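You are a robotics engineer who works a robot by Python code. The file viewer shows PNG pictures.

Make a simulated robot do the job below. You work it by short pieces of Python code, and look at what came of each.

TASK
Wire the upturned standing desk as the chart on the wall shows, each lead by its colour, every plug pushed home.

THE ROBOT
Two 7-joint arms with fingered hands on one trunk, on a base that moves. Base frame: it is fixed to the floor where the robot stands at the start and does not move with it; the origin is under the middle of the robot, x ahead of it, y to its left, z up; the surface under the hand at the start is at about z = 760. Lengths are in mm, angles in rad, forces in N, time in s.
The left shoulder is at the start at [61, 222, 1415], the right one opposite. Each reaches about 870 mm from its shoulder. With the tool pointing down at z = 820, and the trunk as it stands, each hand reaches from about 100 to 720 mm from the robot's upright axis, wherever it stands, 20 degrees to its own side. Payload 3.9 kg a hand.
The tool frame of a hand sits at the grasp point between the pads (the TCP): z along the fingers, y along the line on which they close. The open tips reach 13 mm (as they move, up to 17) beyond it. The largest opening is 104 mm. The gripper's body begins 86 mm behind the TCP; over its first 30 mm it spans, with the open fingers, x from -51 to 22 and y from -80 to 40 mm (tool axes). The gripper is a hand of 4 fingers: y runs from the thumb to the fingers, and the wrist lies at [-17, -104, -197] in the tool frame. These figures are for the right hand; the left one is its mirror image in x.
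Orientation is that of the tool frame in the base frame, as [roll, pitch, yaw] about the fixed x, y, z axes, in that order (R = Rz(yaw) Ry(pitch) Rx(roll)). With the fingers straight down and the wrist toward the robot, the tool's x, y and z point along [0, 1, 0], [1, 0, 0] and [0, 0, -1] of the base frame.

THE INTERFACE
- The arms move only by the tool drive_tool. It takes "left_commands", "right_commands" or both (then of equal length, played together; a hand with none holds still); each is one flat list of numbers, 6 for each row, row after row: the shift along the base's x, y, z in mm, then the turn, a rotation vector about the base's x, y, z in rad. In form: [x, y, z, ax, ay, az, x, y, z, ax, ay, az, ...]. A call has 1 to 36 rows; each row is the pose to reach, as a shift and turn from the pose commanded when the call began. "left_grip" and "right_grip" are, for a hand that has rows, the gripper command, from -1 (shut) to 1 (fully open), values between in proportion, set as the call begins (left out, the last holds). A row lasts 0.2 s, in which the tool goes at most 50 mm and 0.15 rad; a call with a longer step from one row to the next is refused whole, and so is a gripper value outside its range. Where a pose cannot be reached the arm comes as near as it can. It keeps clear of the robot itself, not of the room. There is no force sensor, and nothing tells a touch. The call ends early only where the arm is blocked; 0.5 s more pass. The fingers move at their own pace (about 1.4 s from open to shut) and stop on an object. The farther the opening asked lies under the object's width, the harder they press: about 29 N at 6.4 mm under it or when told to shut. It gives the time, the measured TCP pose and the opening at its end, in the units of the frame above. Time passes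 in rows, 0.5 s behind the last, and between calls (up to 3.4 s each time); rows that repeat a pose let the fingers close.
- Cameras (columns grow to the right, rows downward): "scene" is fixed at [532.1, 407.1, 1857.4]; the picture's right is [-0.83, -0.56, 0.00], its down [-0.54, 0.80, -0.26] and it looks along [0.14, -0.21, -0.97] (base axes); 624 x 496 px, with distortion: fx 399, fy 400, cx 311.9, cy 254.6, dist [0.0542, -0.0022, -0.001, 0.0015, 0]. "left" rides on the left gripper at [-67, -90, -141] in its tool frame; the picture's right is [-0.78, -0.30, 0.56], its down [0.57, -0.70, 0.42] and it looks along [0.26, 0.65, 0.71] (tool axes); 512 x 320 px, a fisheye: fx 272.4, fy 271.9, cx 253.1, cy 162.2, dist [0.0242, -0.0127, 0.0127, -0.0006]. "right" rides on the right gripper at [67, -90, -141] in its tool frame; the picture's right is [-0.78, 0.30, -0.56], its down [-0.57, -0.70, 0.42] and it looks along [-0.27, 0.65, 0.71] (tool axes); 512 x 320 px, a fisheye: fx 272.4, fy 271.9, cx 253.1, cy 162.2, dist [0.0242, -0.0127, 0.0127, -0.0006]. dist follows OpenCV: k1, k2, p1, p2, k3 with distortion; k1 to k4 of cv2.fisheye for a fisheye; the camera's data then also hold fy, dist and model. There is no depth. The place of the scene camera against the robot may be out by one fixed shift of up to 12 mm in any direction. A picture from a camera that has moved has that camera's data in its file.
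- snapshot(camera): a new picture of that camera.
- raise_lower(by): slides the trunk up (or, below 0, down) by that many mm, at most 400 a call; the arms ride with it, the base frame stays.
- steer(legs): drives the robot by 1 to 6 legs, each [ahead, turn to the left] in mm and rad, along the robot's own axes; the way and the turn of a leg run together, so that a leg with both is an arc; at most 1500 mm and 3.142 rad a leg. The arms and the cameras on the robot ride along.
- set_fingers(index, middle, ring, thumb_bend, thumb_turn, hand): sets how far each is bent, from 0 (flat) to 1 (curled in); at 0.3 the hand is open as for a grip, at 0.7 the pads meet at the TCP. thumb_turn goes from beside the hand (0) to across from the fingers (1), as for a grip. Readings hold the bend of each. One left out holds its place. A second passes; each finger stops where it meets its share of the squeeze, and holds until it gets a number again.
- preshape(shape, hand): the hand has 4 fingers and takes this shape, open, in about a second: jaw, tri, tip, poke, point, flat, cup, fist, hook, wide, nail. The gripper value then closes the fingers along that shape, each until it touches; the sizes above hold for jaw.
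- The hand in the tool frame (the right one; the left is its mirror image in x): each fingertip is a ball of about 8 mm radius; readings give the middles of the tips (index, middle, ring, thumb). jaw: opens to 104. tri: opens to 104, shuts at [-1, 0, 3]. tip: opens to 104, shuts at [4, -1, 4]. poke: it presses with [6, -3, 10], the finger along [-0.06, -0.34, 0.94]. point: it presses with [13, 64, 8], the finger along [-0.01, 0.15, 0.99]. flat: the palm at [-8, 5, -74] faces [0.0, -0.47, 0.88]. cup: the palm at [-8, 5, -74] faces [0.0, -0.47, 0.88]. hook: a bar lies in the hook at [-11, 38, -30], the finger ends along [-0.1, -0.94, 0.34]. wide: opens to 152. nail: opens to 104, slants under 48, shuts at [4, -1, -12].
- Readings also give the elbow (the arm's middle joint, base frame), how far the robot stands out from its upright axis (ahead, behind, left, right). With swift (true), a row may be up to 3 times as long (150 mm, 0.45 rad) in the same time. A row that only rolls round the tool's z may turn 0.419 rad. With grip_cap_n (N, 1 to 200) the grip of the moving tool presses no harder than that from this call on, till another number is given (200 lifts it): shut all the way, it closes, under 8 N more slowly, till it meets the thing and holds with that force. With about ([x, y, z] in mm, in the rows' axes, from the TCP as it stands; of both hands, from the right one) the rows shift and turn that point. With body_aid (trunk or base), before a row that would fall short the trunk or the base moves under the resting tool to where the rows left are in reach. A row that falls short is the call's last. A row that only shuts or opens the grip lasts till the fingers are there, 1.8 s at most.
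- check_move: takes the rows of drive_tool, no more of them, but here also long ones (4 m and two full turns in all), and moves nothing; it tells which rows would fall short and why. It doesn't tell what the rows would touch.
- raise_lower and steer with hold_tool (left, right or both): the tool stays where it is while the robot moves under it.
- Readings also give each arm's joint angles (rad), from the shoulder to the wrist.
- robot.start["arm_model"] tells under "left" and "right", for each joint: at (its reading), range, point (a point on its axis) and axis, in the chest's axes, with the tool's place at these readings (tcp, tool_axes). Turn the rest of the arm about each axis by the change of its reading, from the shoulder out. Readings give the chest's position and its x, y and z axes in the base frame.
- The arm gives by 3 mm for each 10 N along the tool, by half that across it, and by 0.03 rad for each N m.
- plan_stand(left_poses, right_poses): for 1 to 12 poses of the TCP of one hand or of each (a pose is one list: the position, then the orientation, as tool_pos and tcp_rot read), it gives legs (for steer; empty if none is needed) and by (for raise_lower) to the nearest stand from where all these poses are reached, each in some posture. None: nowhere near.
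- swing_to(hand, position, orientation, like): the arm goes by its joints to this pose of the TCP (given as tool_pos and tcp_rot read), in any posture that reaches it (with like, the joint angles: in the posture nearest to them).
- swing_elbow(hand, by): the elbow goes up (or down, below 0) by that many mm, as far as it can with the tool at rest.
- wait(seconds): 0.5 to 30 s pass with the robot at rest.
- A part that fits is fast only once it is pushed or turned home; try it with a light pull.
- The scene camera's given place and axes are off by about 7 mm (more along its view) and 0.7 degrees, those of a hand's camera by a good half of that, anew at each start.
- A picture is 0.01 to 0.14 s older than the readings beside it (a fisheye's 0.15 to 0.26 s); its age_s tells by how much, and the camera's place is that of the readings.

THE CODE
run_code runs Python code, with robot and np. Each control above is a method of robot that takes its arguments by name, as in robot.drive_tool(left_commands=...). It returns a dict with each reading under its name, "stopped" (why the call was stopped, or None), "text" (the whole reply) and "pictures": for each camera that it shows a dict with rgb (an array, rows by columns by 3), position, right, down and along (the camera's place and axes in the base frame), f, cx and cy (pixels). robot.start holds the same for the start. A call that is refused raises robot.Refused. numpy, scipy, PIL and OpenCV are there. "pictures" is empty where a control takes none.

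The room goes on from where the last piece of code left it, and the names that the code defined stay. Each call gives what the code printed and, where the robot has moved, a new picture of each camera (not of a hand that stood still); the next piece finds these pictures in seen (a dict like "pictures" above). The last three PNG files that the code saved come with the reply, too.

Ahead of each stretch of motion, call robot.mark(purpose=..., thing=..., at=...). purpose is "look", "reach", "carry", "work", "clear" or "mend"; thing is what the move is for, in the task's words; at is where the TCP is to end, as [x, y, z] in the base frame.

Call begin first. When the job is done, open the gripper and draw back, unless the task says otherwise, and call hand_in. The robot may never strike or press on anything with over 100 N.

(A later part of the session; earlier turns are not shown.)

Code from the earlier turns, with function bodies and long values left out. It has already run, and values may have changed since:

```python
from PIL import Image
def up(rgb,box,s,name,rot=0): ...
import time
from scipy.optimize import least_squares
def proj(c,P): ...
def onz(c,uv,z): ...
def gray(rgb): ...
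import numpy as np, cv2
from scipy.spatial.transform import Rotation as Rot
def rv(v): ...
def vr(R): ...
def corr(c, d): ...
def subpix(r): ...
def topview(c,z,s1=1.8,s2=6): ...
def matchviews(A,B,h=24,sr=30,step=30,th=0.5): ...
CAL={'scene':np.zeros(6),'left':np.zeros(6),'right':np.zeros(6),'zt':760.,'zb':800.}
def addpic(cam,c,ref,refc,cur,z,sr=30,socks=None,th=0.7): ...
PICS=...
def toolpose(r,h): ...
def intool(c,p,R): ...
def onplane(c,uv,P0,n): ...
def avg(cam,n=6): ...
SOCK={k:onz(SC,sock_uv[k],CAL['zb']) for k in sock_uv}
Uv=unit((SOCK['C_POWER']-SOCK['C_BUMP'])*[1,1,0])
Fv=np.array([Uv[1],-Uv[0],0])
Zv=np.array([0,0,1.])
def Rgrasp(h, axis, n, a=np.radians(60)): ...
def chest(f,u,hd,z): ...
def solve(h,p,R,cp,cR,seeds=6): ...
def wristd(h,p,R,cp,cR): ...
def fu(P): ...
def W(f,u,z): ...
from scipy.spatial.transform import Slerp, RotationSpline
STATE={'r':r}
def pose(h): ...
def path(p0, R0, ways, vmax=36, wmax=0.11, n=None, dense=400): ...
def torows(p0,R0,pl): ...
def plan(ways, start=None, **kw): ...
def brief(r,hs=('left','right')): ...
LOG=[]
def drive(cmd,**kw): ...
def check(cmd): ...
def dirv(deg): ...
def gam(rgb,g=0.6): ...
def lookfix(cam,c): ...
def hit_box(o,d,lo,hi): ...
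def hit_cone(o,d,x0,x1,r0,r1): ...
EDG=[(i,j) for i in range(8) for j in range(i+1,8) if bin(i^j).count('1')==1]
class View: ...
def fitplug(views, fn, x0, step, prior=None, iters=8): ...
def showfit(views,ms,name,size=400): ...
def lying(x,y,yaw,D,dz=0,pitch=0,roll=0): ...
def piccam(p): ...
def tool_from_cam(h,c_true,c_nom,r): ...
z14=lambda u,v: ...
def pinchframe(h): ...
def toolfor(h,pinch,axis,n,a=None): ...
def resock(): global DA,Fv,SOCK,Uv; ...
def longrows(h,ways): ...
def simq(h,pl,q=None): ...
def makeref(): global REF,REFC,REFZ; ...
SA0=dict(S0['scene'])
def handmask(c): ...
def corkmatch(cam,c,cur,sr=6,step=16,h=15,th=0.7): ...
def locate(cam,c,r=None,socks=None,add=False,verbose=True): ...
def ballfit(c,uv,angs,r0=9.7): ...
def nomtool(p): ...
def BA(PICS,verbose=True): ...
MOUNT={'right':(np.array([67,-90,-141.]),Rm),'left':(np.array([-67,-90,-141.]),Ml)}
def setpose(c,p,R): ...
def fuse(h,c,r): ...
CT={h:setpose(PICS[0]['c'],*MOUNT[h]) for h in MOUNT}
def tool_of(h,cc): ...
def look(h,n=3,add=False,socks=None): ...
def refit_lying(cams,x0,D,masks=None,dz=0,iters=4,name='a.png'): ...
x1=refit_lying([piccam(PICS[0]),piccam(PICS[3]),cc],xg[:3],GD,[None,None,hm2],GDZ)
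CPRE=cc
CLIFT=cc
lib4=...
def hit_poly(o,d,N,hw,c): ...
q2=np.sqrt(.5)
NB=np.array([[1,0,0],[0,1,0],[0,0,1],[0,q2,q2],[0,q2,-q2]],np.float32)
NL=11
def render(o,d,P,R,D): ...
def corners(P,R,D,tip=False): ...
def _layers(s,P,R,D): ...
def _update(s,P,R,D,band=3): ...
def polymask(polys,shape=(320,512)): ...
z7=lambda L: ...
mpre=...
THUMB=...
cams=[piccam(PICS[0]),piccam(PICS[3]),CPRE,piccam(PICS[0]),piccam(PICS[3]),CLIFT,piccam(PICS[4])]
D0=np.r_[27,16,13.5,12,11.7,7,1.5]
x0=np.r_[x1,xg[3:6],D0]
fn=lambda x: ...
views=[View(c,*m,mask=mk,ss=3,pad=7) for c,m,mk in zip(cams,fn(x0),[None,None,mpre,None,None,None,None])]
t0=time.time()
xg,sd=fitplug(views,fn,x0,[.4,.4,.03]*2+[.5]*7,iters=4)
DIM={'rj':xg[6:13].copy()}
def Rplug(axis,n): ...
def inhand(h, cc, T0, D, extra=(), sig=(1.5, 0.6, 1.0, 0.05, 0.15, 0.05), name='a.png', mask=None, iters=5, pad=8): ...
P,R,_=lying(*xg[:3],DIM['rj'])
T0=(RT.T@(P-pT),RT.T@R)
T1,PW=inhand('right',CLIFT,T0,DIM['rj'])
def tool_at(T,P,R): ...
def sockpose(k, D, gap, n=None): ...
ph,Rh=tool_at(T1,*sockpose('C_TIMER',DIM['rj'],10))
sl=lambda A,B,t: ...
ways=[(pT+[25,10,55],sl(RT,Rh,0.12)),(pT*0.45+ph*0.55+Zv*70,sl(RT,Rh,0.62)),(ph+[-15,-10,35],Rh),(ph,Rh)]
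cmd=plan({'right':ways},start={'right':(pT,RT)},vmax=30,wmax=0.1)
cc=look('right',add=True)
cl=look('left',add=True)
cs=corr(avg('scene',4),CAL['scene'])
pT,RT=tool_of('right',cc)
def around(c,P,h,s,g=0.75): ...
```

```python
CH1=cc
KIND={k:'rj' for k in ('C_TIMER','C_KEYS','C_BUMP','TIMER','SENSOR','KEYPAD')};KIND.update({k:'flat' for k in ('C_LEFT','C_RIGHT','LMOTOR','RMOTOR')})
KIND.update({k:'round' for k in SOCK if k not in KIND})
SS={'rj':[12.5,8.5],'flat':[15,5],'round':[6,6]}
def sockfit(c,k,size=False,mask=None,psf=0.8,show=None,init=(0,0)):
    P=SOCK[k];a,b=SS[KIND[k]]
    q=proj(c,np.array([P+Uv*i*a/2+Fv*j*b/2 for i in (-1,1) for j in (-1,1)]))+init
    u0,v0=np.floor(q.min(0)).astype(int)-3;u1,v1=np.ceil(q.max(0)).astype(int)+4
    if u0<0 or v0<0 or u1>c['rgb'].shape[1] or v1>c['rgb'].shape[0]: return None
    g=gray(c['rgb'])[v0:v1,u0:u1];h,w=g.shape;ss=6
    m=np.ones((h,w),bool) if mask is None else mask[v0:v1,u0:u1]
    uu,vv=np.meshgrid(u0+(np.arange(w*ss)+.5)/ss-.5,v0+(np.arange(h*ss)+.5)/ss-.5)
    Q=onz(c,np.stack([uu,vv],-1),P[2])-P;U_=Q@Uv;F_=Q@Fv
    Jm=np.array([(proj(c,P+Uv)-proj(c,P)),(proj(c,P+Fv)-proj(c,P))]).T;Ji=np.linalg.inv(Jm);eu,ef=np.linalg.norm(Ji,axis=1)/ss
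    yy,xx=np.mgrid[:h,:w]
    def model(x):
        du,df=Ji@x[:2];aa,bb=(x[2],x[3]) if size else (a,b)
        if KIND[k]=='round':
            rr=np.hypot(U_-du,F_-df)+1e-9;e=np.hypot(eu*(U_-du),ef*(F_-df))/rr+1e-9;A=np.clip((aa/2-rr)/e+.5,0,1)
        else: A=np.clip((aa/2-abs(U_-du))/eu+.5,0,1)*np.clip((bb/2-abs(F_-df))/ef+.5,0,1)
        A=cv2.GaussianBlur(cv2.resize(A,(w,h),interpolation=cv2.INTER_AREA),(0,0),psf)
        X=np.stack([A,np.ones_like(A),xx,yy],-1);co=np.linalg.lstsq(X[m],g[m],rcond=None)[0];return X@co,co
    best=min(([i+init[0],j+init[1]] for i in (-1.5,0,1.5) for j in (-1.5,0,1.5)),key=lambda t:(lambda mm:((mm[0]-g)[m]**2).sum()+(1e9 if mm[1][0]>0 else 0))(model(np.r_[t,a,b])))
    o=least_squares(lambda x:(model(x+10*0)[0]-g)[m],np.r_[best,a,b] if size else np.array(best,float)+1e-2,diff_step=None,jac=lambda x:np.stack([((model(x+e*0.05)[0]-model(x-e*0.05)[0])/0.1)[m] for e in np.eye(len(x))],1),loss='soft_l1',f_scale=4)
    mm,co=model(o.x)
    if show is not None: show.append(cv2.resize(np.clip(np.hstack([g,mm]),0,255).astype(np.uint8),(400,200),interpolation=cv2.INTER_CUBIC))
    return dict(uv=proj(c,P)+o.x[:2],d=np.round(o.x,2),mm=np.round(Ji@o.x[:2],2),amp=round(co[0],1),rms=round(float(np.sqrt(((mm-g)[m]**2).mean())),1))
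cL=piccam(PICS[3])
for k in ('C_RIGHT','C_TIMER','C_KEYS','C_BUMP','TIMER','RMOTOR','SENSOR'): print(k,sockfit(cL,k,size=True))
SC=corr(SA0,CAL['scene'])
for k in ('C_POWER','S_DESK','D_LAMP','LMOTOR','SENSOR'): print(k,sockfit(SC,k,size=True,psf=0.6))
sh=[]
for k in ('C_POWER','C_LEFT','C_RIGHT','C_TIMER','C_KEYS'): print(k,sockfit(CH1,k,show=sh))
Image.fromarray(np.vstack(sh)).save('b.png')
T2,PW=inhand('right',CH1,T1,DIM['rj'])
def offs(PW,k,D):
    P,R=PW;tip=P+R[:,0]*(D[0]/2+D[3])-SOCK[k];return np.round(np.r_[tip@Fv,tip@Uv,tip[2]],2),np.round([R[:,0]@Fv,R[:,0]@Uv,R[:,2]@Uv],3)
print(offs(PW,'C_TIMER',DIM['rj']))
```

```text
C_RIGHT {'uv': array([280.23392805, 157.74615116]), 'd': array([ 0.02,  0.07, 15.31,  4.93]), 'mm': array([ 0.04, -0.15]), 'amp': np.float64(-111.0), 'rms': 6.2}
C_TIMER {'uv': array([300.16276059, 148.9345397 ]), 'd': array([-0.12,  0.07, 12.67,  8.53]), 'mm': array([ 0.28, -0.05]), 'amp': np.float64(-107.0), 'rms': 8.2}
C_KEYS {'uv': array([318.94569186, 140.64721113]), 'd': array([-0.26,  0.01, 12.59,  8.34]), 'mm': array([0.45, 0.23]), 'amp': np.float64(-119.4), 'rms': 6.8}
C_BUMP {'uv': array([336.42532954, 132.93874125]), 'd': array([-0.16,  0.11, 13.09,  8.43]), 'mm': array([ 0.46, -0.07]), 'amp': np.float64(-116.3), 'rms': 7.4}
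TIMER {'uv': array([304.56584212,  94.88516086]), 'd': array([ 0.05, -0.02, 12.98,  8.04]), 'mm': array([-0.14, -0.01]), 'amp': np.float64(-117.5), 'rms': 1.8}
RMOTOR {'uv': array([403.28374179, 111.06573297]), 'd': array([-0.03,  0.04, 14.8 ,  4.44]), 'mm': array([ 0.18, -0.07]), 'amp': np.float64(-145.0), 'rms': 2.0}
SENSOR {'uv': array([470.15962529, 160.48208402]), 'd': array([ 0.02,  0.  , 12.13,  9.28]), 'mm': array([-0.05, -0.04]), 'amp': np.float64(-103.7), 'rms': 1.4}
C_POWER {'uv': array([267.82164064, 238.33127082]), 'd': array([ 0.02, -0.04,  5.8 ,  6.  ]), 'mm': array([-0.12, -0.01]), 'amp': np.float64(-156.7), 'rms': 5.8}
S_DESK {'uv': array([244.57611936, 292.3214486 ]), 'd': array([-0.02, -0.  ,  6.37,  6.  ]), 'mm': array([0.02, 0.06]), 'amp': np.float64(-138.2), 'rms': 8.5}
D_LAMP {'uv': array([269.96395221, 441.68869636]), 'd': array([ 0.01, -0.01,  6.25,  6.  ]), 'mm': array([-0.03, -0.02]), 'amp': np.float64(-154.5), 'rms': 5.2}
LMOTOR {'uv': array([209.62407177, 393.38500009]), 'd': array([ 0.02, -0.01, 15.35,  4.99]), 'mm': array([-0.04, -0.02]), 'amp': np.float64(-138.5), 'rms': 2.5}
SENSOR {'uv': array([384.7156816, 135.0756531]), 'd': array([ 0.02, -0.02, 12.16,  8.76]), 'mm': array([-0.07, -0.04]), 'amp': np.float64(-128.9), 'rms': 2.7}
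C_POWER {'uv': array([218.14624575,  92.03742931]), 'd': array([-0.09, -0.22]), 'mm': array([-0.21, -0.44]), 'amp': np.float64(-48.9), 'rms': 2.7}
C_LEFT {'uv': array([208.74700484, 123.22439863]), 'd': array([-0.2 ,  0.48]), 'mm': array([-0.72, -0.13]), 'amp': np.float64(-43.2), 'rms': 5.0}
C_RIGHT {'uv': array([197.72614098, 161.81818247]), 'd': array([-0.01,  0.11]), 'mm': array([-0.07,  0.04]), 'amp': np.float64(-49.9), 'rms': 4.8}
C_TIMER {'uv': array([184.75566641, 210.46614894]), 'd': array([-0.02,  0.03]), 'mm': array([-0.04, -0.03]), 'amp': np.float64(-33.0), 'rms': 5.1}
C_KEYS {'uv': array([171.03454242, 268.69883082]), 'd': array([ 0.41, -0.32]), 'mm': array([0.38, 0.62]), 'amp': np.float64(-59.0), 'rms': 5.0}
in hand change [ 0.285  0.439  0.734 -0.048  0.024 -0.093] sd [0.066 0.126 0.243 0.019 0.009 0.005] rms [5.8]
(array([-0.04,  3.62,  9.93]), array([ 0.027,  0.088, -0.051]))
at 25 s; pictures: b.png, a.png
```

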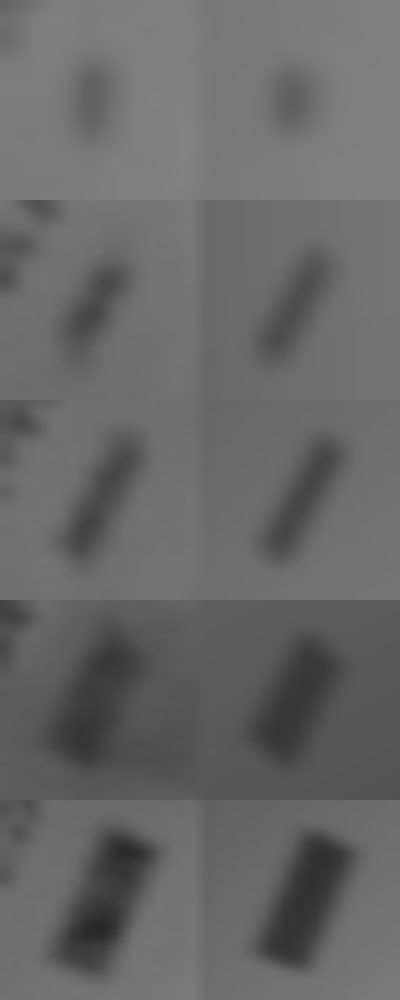

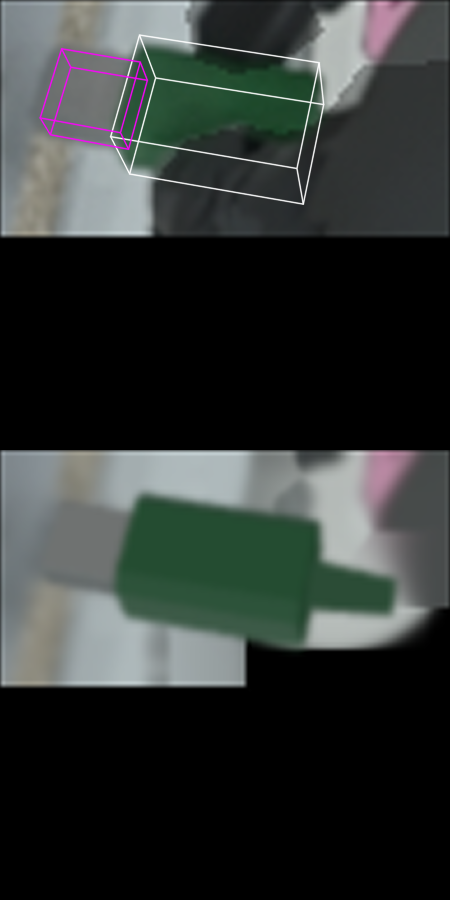

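```python
def goto_plug(h,cc,T,P,R,vmax=8,wmax=0.06,extra=(),**kw):
    pT,RT=tool_of(h,cc);p,Rt=tool_at(T,P,R)
    return drive(plan({h:[(p,Rt)]+list(extra)},start={h:(pT,RT)},vmax=vmax,wmax=wmax),**kw)
def locsock(h,keys,n=3,add=False):
    c=fuse(h,avg(h,n),STATE['r']);cc,_=locate(h,c,verbose=False)
    fs={k:sockfit(cc,k) for k in keys};fs={k:f for k,f in fs.items() if f}
    print({k:(f['d'].tolist(),f['mm'].tolist(),f['rms']) for k,f in fs.items()})
    cc,_=locate(h,c,socks={k:f['uv'] for k,f in fs.items()},add=add);return cc
robot.mark(purpose='carry',thing='green lead to CONTROL: TIMER',at=[float(v) for v in tool_at(T2,*sockpose('C_TIMER',DIM['rj'],3))[0]])
r=goto_plug('right',CH1,T2,*sockpose('C_TIMER',DIM['rj'],3))
cc=locsock('right',['C_POWER','C_RIGHT','C_KEYS'],add=True)
T3,PW=inhand('right',cc,T2,DIM['rj']);print(offs(PW,'C_TIMER',DIM['rj']))
def zoom(cc,k=None,PW=None,D=None,name='b.png',h=None):
    P=PW[0]+PW[1][:,0]*12;u,v=proj(cc,P);s=14;hh=45
    im=around(cc,P,hh,s,0.7);f=lambda Q:tuple((((proj(cc,Q)-[u-hh,v-hh])*s)*16).astype(int))
    if k:
        a,b=SS[KIND[k]];Q=[SOCK[k]+Uv*i*a/2+Fv*j*b/2 for i,j in ((-1,-1),(1,-1),(1,1),(-1,1))]
        for i in range(4): cv2.line(im,f(Q[i]),f(Q[(i+1)%4]),(255,255,0),1,cv2.LINE_AA,4)
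    for tip in (True,):
        Q=corners(*PW,D,tip)
        for i,j in EDG: cv2.line(im,f(Q[i]),f(Q[j]),(255,0,255),1,cv2.LINE_AA,4)
    Image.fromarray(im).save(name)
zoom(cc,'C_TIMER',PW,DIM['rj'])
```

```text
t 26.2 stopped None chest [187.1, 22.6, 1181.5] base [188.2, 25.7, 0.231]
right [851.0, 74.7, 831.9] [ 845.4 -122.5] [2.976, 0.907, 3.079] open 17.3 q [0.257, 0.457, -0.525, 1.744, 0.536, -0.578, -1.065] elbow [430.0, -264.2, 932.2] tips [8.1, 11.9, 2.2] [2.0, -14.1, 2.0]
{'C_POWER': ([-0.17, -0.04], [-0.49, -0.46], 2.0), 'C_RIGHT': ([-0.05, -0.01], [-0.07, -0.12], 5.3), 'C_KEYS': ([0.18, 0.32], [-0.1, 0.47], 5.1)}
right matches 55 med 0.15 d [-0.001   0.0023 -0.0008 -1.0067  0.6809  0.8701]
in hand change [-0.453 -0.392 -0.945 -0.042 -0.013  0.055] sd [0.072 0.123 0.247 0.015 0.008 0.005] rms [5.5]
(array([ 2.48, -1.01,  3.45]), array([-0.011, -0.053, -0.041]))
at 26 s; pictures: scene, right, a.png, b.png
```

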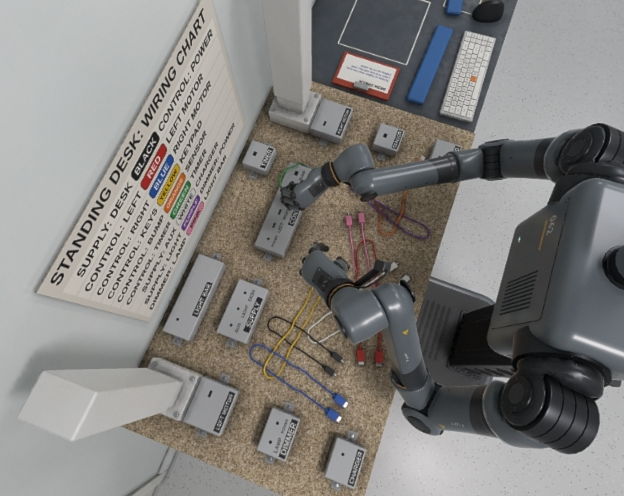

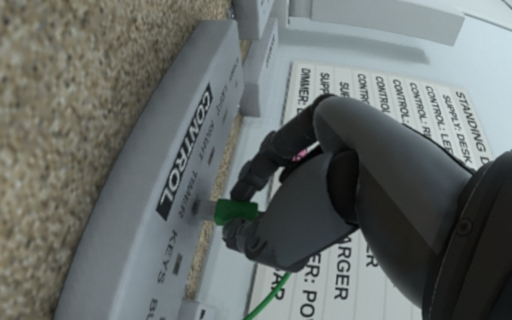

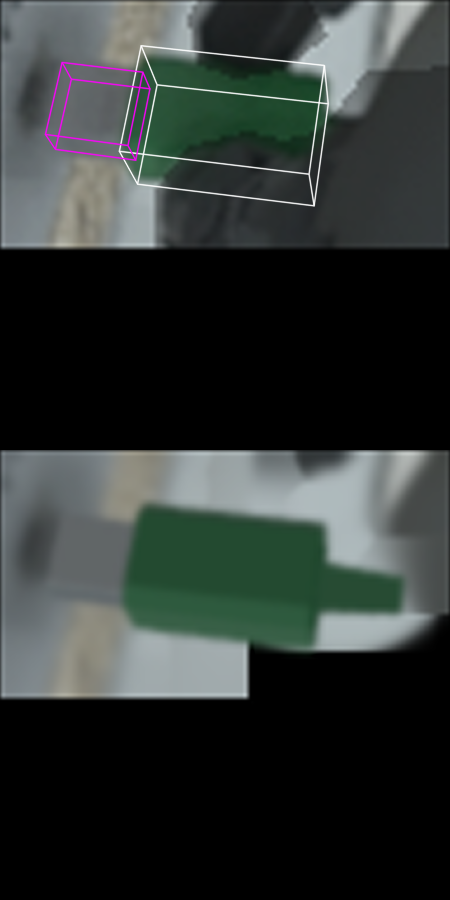

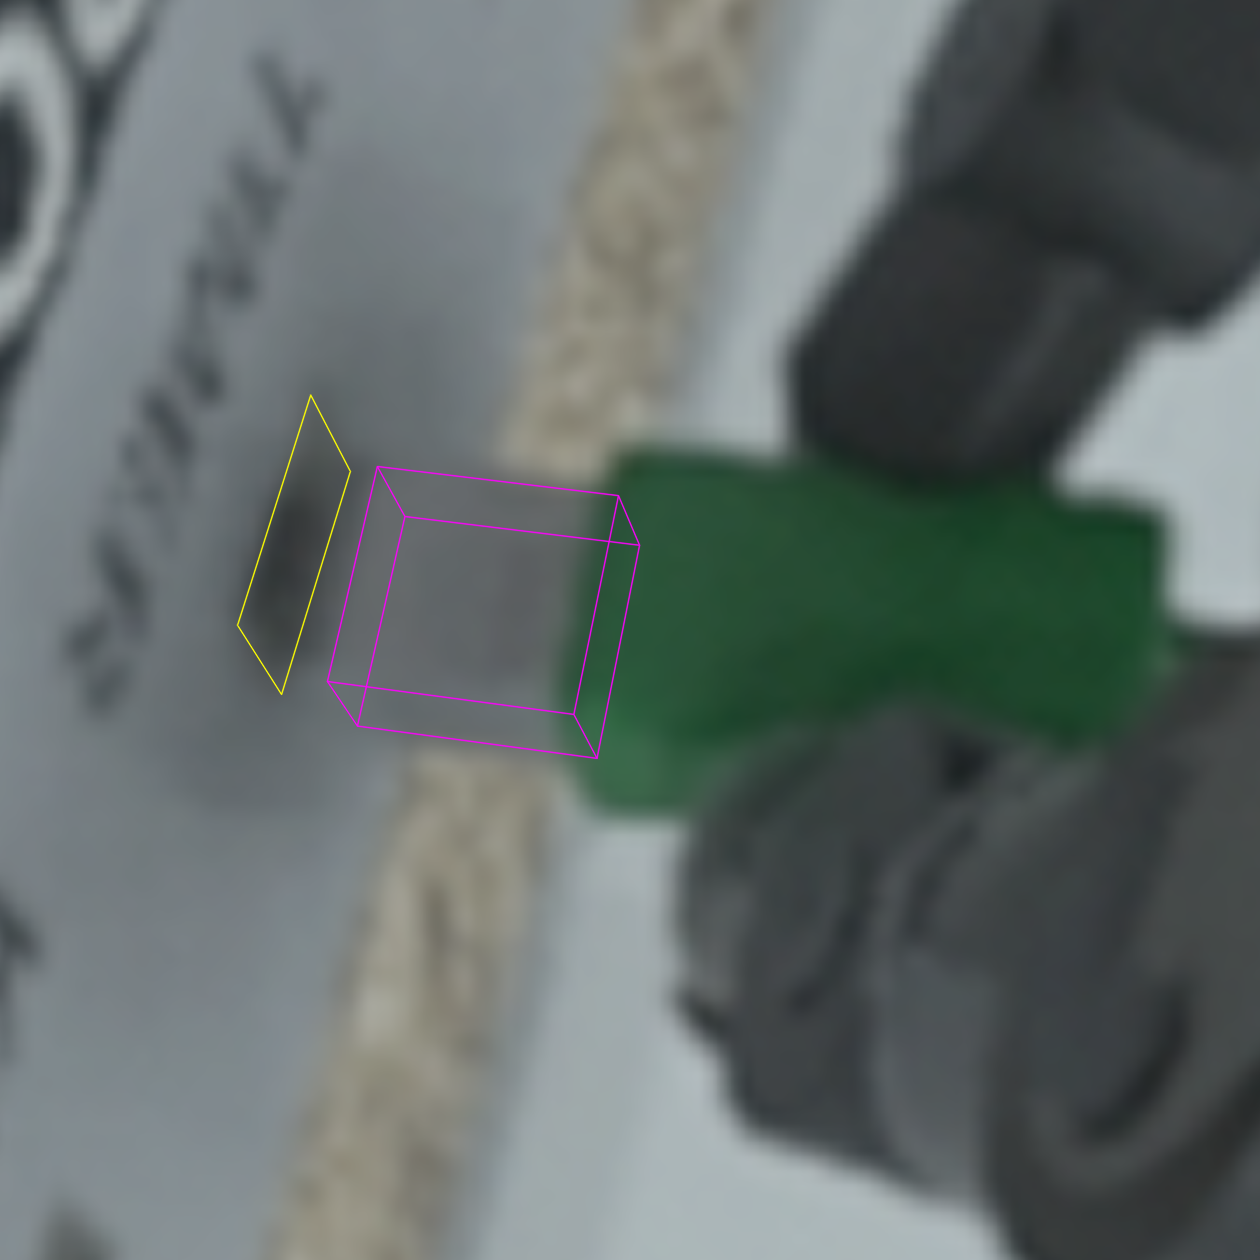

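```python
CH2=cc
def rayoff(T,Tref,h='right'):
    o=corr(CT[h],CAL[h])['position'];return np.linalg.norm(T[0]-o)-np.linalg.norm(Tref[0]-o)
def mid(r,h): return (np.array(r[h+'_fingertips'][0])+np.array(r[h+'_fingertips'][3]))/2
free=(3,3,4,0.1,0.2,0.2)
for nm,c_,Tin,mk,r_ in (('pre',CPRE,T0,THUMB['right']&mpre,LOG[-4]),('lift',CLIFT,T1,None,LOG[-3]),('h1',CH1,T2,None,LOG[-2]),('h2',CH2,T3,None,LOG[-1])):
    T,PW_=inhand('right',c_,Tin,DIM['rj'],sig=free,name=None,mask=mk,iters=7)
    print(nm,np.round(T[0],2),'range vs pre',round(rayoff(T,T0),2),'rel pinch',np.round(T[1].T@(T[0]-mid(r_,'right')),2),'rot',np.round(vr(T0[1].T@T[1]),3))
print(np.round(T0[1].T@(T0[0]-mid(LOG[-4],'right')),2))
```

```text
in hand change [ 0.247 -1.156 -2.057 -0.036  0.044 -0.026] sd [0.091 0.189 0.336 0.02  0.009 0.006] rms [6.8]
pre [3.12 2.26 8.49] range vs pre 2.37 rel pinch [ 1.58 -2.54 -5.46] rot [-0.036  0.044 -0.026]
in hand change [-0.213  0.439  0.617 -0.014  0.004 -0.004] sd [0.09  0.169 0.311 0.023 0.011 0.006] rms [7.5]
lift [3.75 0.23 6.72] range vs pre -0.26 rel pinch [ 1.67 -1.14 -4.62] rot [-0.004  0.025 -0.014]
in hand change [ 0.039 -0.087 -0.178 -0.024 -0.009  0.003] sd [0.082 0.114 0.237 0.016 0.008 0.005] rms [5.8]
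h1 [4.15 0.23 7.08] range vs pre -0.1 rel pinch [ 1.82 -1.03 -4.94] rot [-0.064  0.038 -0.1  ]
in hand change [-0.243  0.426  0.898 -0.008 -0.014  0.001] sd [0.078 0.116 0.268 0.014 0.008 0.004] rms [5.4]
h2 [3.58 0.14 6.54] range vs pre -0.4 rel pinch [ 1.24 -0.5  -4.65] rot [-0.088  0.022 -0.045]
[ 1.02 -1.61 -3.37]
at 26 s; pictures: none, as the robot has not moved
```

```python
def tipof(PW,D): return PW[0]+PW[1][:,0]*(D[0]/2+D[3])
D=DIM['rj']
Tp,PWp=inhand('right',CPRE,T0,D,sig=free,name=None,mask=THUMB['right']&mpre,iters=7)
Tf,PWf=inhand('right',CH2,T3,D,sig=free,name=None,iters=7)
bias=tipof(Tp,D)-tipof(T0,D); print('tip bias (tool)',bias)
pT,RT=tool_of('right',CH2); t_=pT+RT@(tipof(Tf,D)-bias)-SOCK['C_TIMER']; print('free-bias',fu(t_),t_[2])
m=np.mean([mid(q,'right') for q in LOG[-3:]],0); print(m)
Rq=T0[1]@rv([-0.04,0,-0.02]); Tq=(m+Rq@np.array([1.3,0,-3.0]),Rq)
T4,PW=inhand('right',CH2,Tq,D,sig=(1,0.15,0.15,0.02,0.01,0.05)); print(offs(PW,'C_TIMER',D))
zoom(CH2,'C_TIMER',PW,D)
```

```text
in hand change [ 0.247 -1.156 -2.057 -0.036  0.044 -0.026] sd [0.091 0.189 0.336 0.02  0.009 0.006] rms [6.8]
in hand change [-0.243  0.426  0.898 -0.008 -0.014  0.001] sd [0.078 0.116 0.268 0.014 0.008 0.004] rms [5.4]
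tip bias (tool) [-1.1639767   2.11736282  2.75971549]
free-bias [-2.  -3.2] 4.271330737481435
[ 5.08333333 -1.25        2.08333333]
in hand change [-0.445 -0.11   0.053 -0.019  0.006 -0.021] sd [0.048 0.064 0.122 0.014 0.006 0.004] rms [5.6]
(array([-0.88, -2.36,  4.12]), array([-0.041, -0.058, -0.018]))
at 26 s; pictures: a.png, b.png
```

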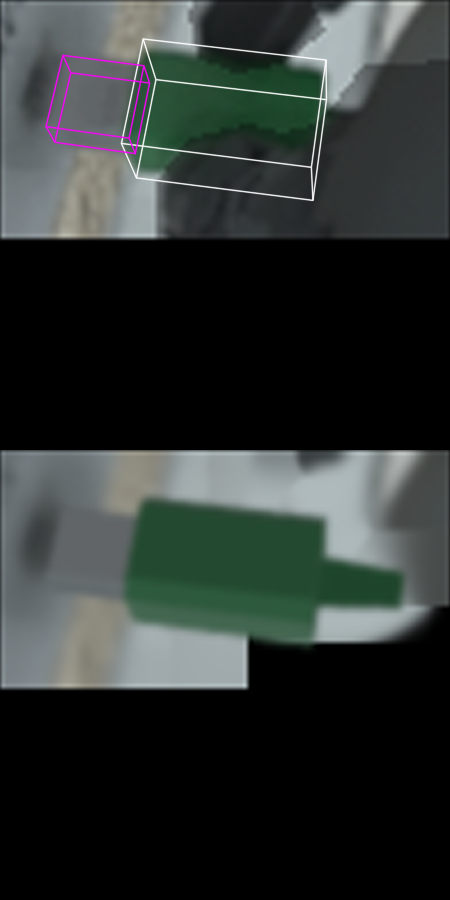

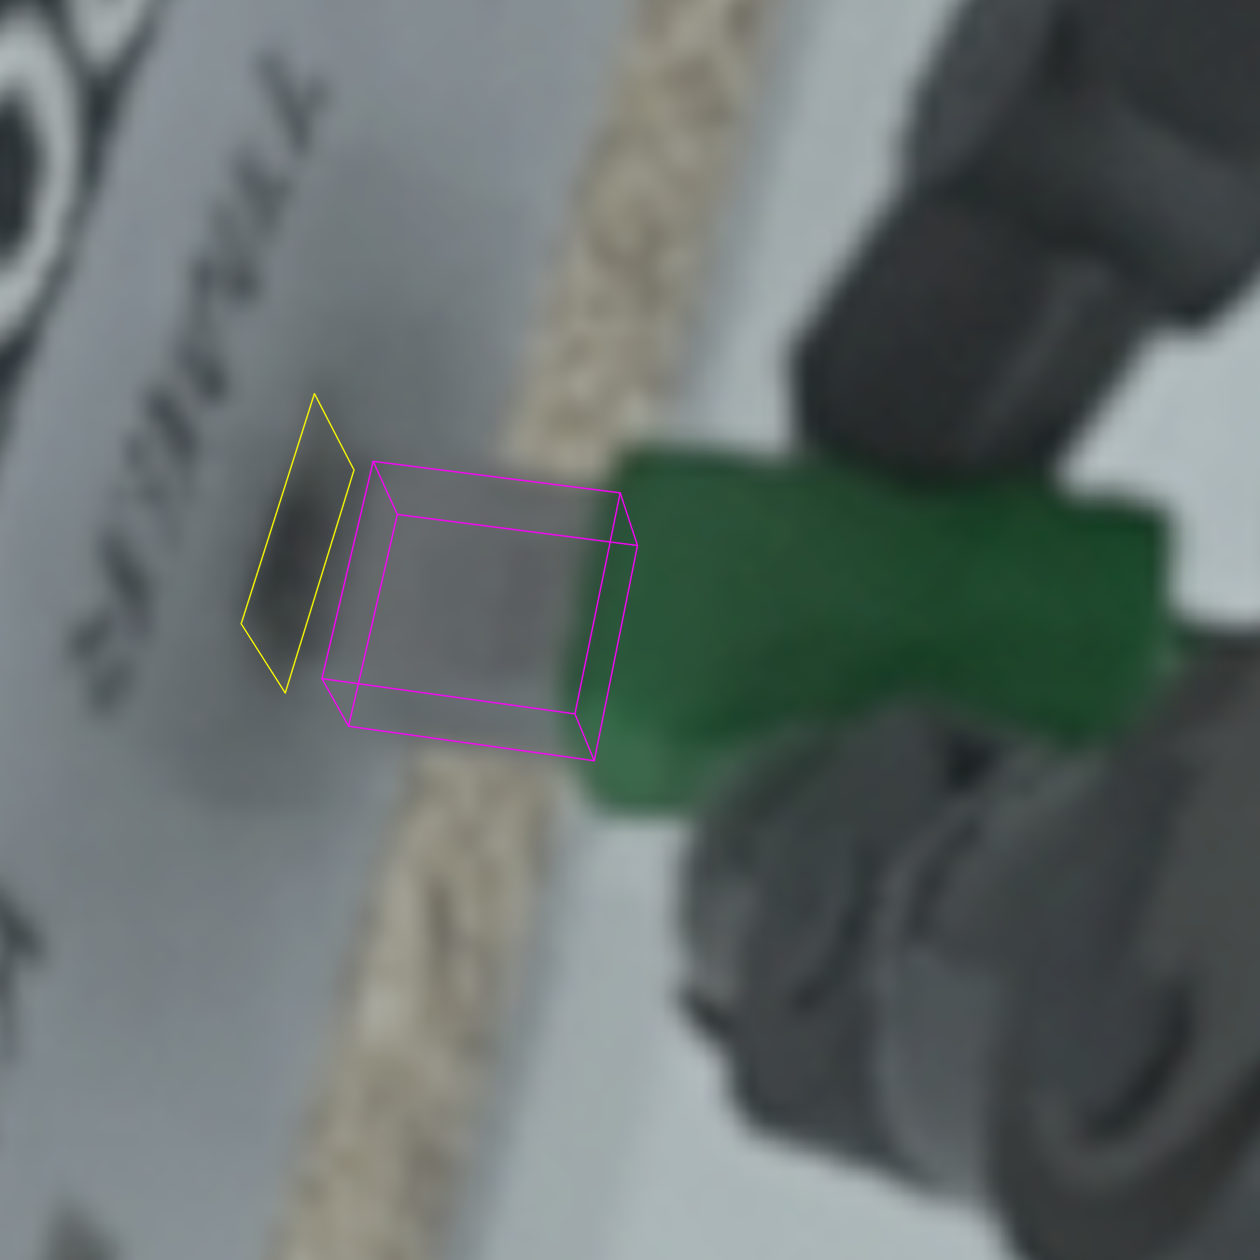

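```python
pT,RT=tool_of('right',CH2)
tipw=tipof(PW,D)+W(-0.3,-0.2,0); Rw=PW[1]; Rt=Rplug(-Zv,-Fv); dR=rv(0.7*vr(Rt@Rw.T))
def about(pT,RT,tipw,dR,newtip): return newtip+dR@(pT-tipw),dR@RT
S_=SOCK['C_TIMER']
pl=[about(pT,RT,tipw,rv(vr(dR)*0.5),(tipw+S_+Zv*2.5)/2)]+[about(pT,RT,tipw,dR,S_+Zv*z) for z in (2.5,1.5,0.3,-1,-2,-3)]
robot.mark(purpose='work',thing='green plug into CONTROL: TIMER',at=[float(v) for v in pl[-1][0]])
r=drive({'right_commands':torows(pT,RT,pl)})
cc=locsock('right',['C_POWER','C_RIGHT','C_KEYS']); p2,R2=tool_of('right',cc); e=p2-pl[-1][0]; print('tool err',fu(e),e[2],vr(R2@pl[-1][1].T))
T5,PW=inhand('right',cc,T4,D,sig=(1,0.3,0.15,0.02,0.01,0.05)); print(offs(PW,'C_TIMER',D))
zoom(cc,'C_TIMER',PW,D)
```

```text
t 28.0 stopped None chest [187.3, 22.0, 1181.8] base [188.2, 25.7, 0.231]
right [850.4, 74.4, 827.5] [ 844.8 -122.7] [2.891, 0.921, 3.001] open 16.2 q [0.234, 0.442, -0.524, 1.724, 0.539, -0.503, -1.075] elbow [428.3, -263.5, 929.0] tips [7.8, 11.7, 3.5] [-1.1, -13.6, 1.8]
{'C_POWER': ([-0.34, 0.17], [-1.32, -0.92], 2.8), 'C_RIGHT': ([-0.16, -0.27], [-0.15, -0.58], 4.8), 'C_KEYS': ([-0.01, -0.63], [0.35, -0.33], 6.1)}
right matches 45 med 0.16 d [-0.0018  0.0025 -0.0031 -1.6239  0.158   1.1558]
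tool err [-0.4 -0. ] 1.7941335888037884 [ 0.0039173  -0.00129087  0.00117252]
in hand change [-0.869  0.154 -0.127 -0.036 -0.007  0.009] sd [0.057 0.073 0.131 0.014 0.007 0.004] rms [5.8]
(array([-0.03, -0.08, -0.31]), array([-0.017, -0.023, -0.042]))
at 28 s; pictures: scene, right, a.png, b.png
```

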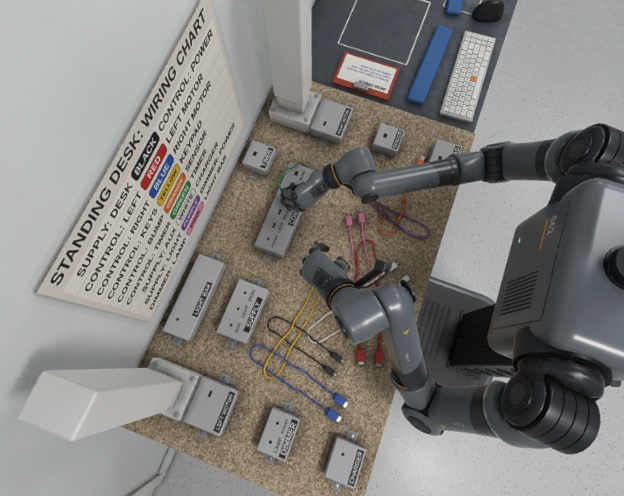

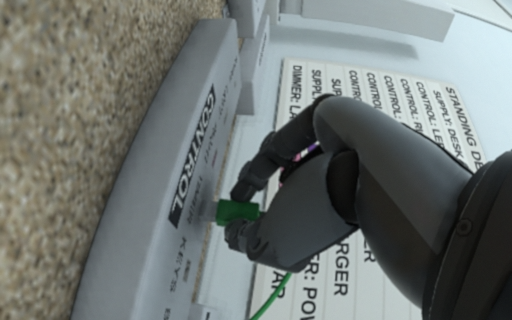

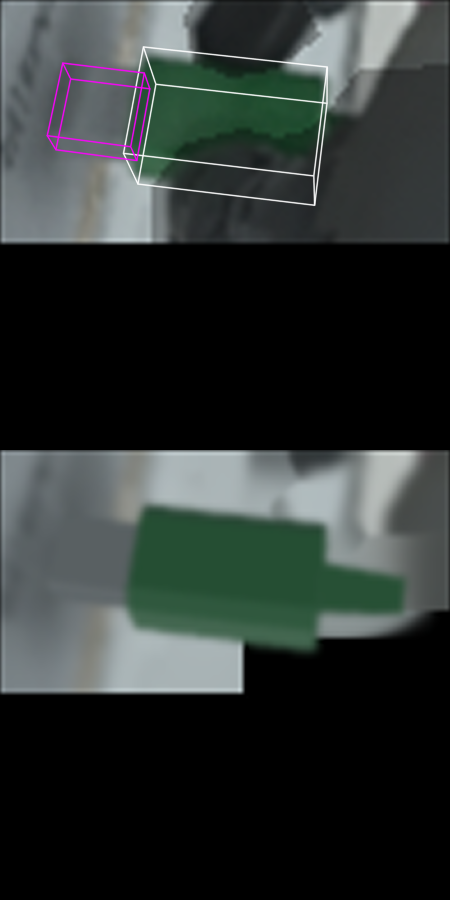

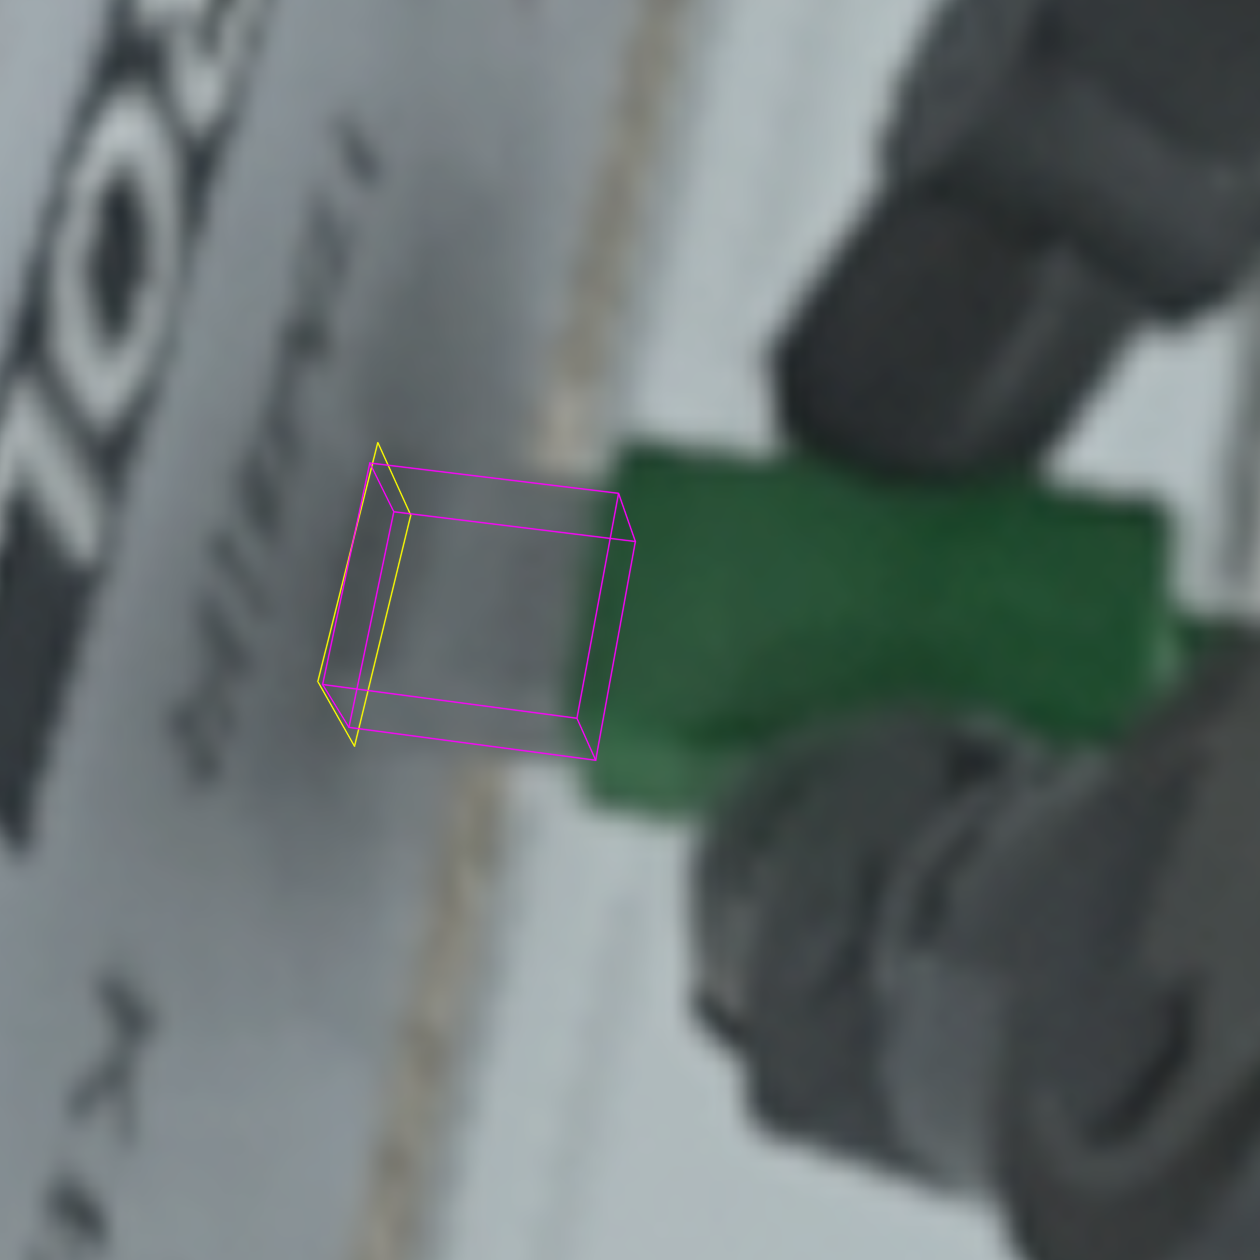

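```python
CH3=cc; R_CH3=r
SC=corr(SA0,CAL['scene']); cL=piccam(PICS[3])
y1=onz(SC,np.array([319.2,270.]),CAL['zt']+10); y2=onz(SC,np.array([331.3,275.]),CAL['zt']+10)
Y1=refit_lying([piccam(PICS[0]),piccam(PICS[1]),cL],np.r_[y1[:2],np.radians(-80)],DIM['rj'],name='a.png')
def grasp_pose(h,x,D,back=2.5,height=10.3):
    d=dirv(np.degrees(x[2]));return toolfor(h,np.r_[x[:2],CAL['zt']+height]-back*d,d,Zv)
py,Ry=grasp_pose('left',Y1,DIM['rj'])
cmd=plan({'left':[(py+Zv*32,Ry)]}); c=robot.check_move(**cmd); print(c['text'])
if c['text'].startswith('every'):
    robot.mark(purpose='reach',thing='yellow lead, first plug',at=[float(v) for v in py])
    r=drive(cmd); brief(r,['right'])
    cl=look('left',add=True); cc=locsock('right',['C_POWER','C_RIGHT','C_KEYS'])
    Image.fromarray(np.hstack([around(cl,SOCK['C_TIMER']+Zv*12,30,14),around(cc,SOCK['C_TIMER']+Zv*12,42,10)])).save('b.png')
```

```text
plug [660.65 187.93  -1.36] [0.06 0.08 0.  ]
every row is in reach
left fingertips at the last pose, as now bent (base frame): [[679.0, 194.0, 800.0], [645.0, 227.0, 832.0], [633.0, 244.0, 829.0], [641.0, 186.0, 800.0]]
t 30.0 stopped None chest [187.3, 22.5, 1181.3] base [188.2, 25.7, 0.231]
left [658.4, 195.6, 800.7] [685.7  39.3] [-3.006, 0.604, 2.058] open 23.6 q [-0.108, 0.208, -0.459, 2.056, 0.182, -1.098, 0.906] elbow [189.4, 300.5, 894.5] tips [-7.9, 17.8, 3.7] [0.3, -20.1, 3.2]
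t 30.0 stopped None chest [187.3, 22.5, 1181.3] base [188.2, 25.7, 0.231]
right [849.9, 75.2, 826.9] [ 844.5 -121.8] [2.888, 0.921, 2.999] open 14.6 q [0.234, 0.442, -0.524, 1.724, 0.539, -0.503, -1.073] elbow [428.3, -263.5, 929.0] tips [7.8, 11.7, 3.5] [-0.6, -12.9, 2.4]
left matches 347 med 0.09 d [-0.0031  0.002   0.0145  0.481  -4.5572 -5.3594]
{'C_POWER': ([-0.24, -0.13], [-0.84, -0.88], 4.2), 'C_RIGHT': ([0.14, -0.94], [0.66, -0.28], 6.6), 'C_KEYS': ([0.04, 0.33], [-0.17, 0.25], 5.4)}
right matches 46 med 0.14 d [-0.0014  0.0011 -0.001  -1.9418  0.204   1.365 ]
at 30 s; pictures: scene, left, a.png, b.png
```

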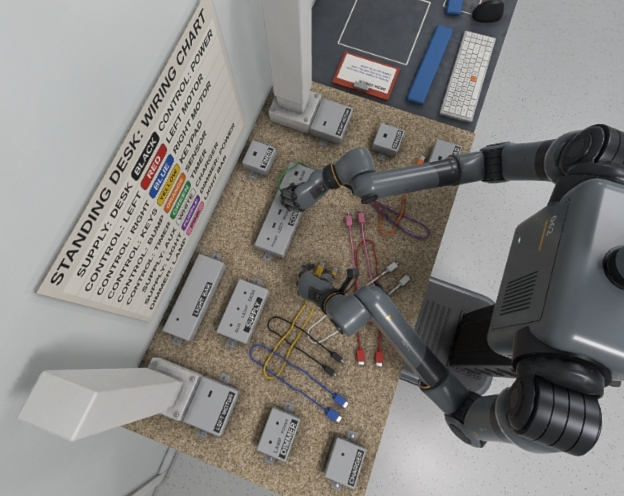

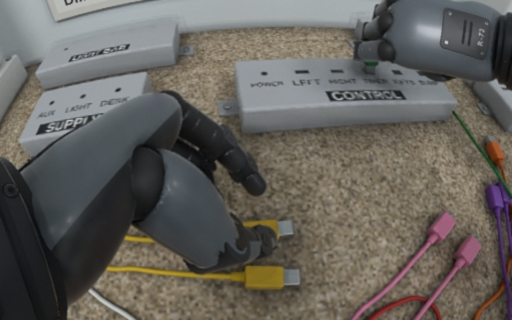

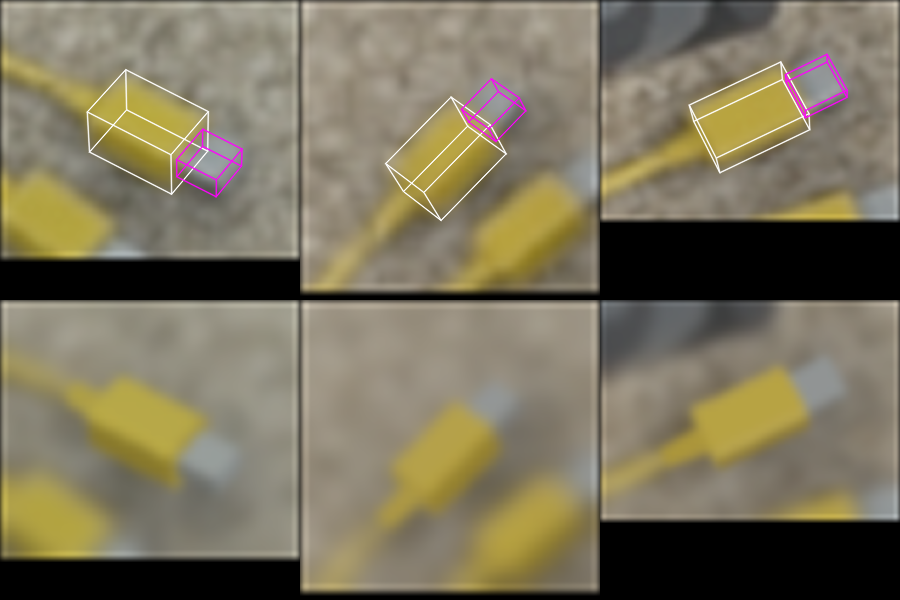

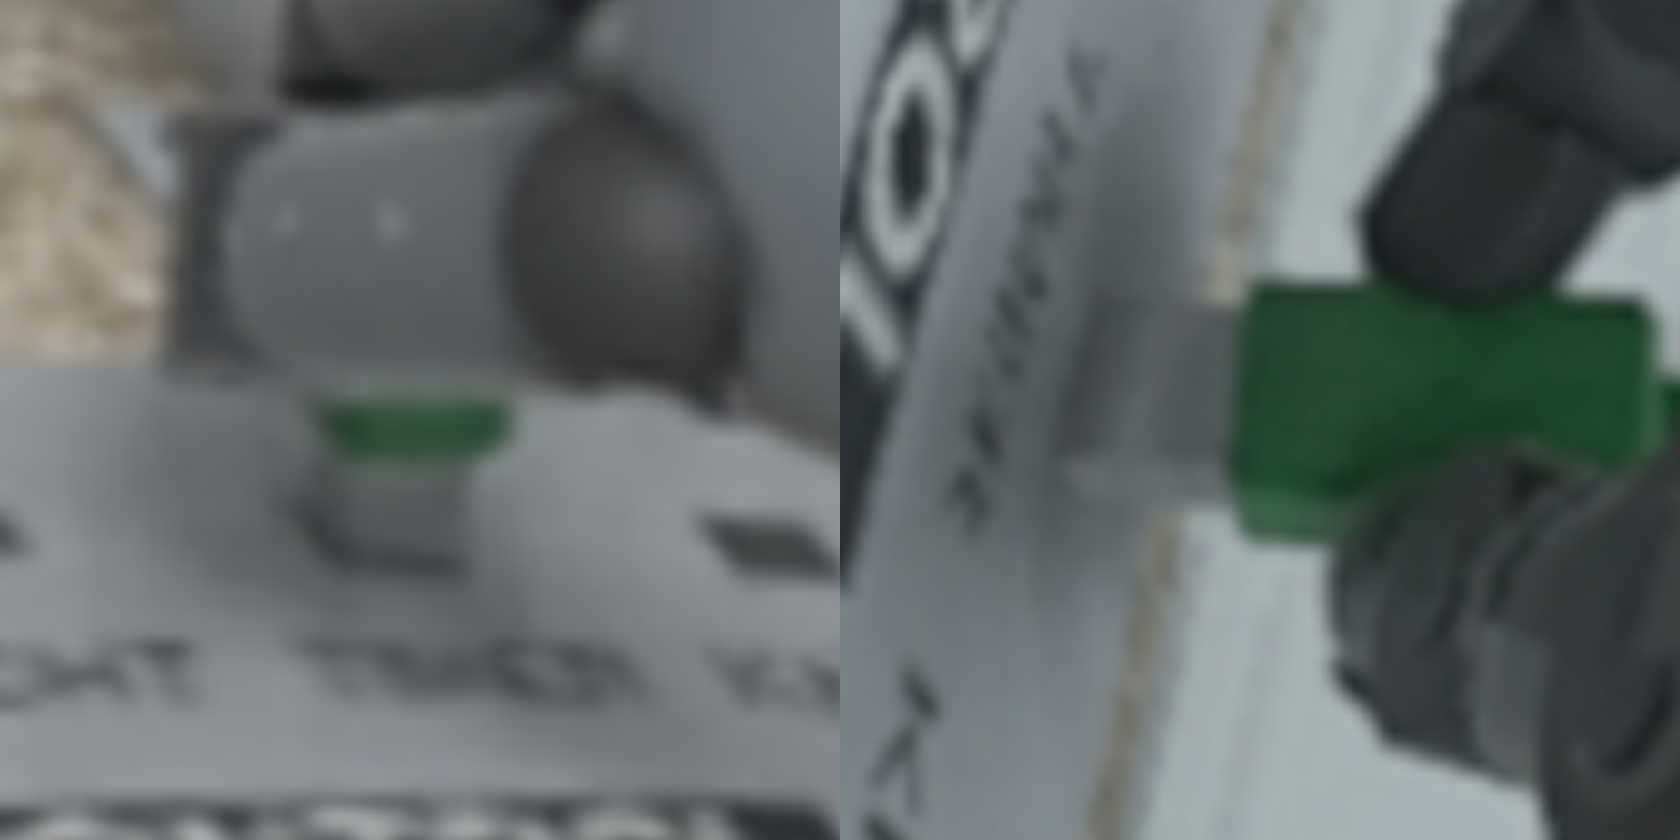

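```python
PICS.pop()
a1=robot.snapshot(camera='left'); print(a1['pictures']['left']['age_s'],a1['text'], seen['left']['age_s'])
print(np.abs(a1['pictures']['left']['rgb'].astype(int)-cl['rgb']).mean(),np.abs(seen['left']['rgb'].astype(int)-cl['rgb']).mean())
cl=locsock('left',['C_POWER','C_LEFT','C_RIGHT','C_KEYS','S_AUX','S_LIGHT'],add=True); cc=locsock('right',['C_POWER','C_RIGHT','C_KEYS'])
u,v=proj(cl,SOCK['C_TIMER']+Zv*12); ml=np.ones((320,512),bool); ml[:int(round(v-0.8)),:]=False
T6,PW=inhand('right',cc,T5,D,extra=[(cl,ml)],sig=(1,1,1,0.05,0.05,0.08)); print(offs(PW,'C_TIMER',D)); print(T6[1].T@(T6[0]-m),vr(T0[1].T@T6[1]))
zoom(cl,'C_TIMER',PW,D,'b.png')
```

```text
0.229 taken 0.229
6.33045654296875 0.6797119140625
{'C_POWER': ([0.15, 0.15], [-0.12, -0.28], 3.2), 'C_LEFT': ([0.06, 0.15], [0.01, -0.28], 2.8), 'C_RIGHT': ([-0.22, 0.14], [0.39, -0.28], 2.8), 'C_KEYS': ([-0.26, 0.01], [0.44, -0.04], 8.7), 'S_AUX': ([0.35, 0.08], [-0.69, -0.32], 2.9), 'S_LIGHT': ([0.19, 0.24], [-0.44, -0.54], 3.6)}
left matches 342 med 0.08 d [-0.0031  0.0019  0.0145  0.5231 -4.5819 -5.4261]
{'C_POWER': ([-0.3, -0.1], [-1.08, -1.05], 4.3), 'C_RIGHT': ([0.08, -0.92], [0.56, -0.4], 6.8), 'C_KEYS': ([-0.01, 0.36], [-0.2, 0.15], 5.5)}
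right matches 46 med 0.15 d [-0.0015  0.0011 -0.001  -1.9329  0.1888  1.3573]
in hand change [-0.646 -0.541 -1.13  -0.038  0.036  0.053] sd [0.059 0.071 0.19  0.019 0.01  0.004] rms [5.6, 5.9]
(array([ 1.97,  0.15, -1.04]), array([ 0.019, -0.073, -0.081]))
[-0.52005625 -0.12258329 -4.22292847] [-0.13186014  0.03908268  0.01924994]
at 30 s; pictures: a.png, b.png
```

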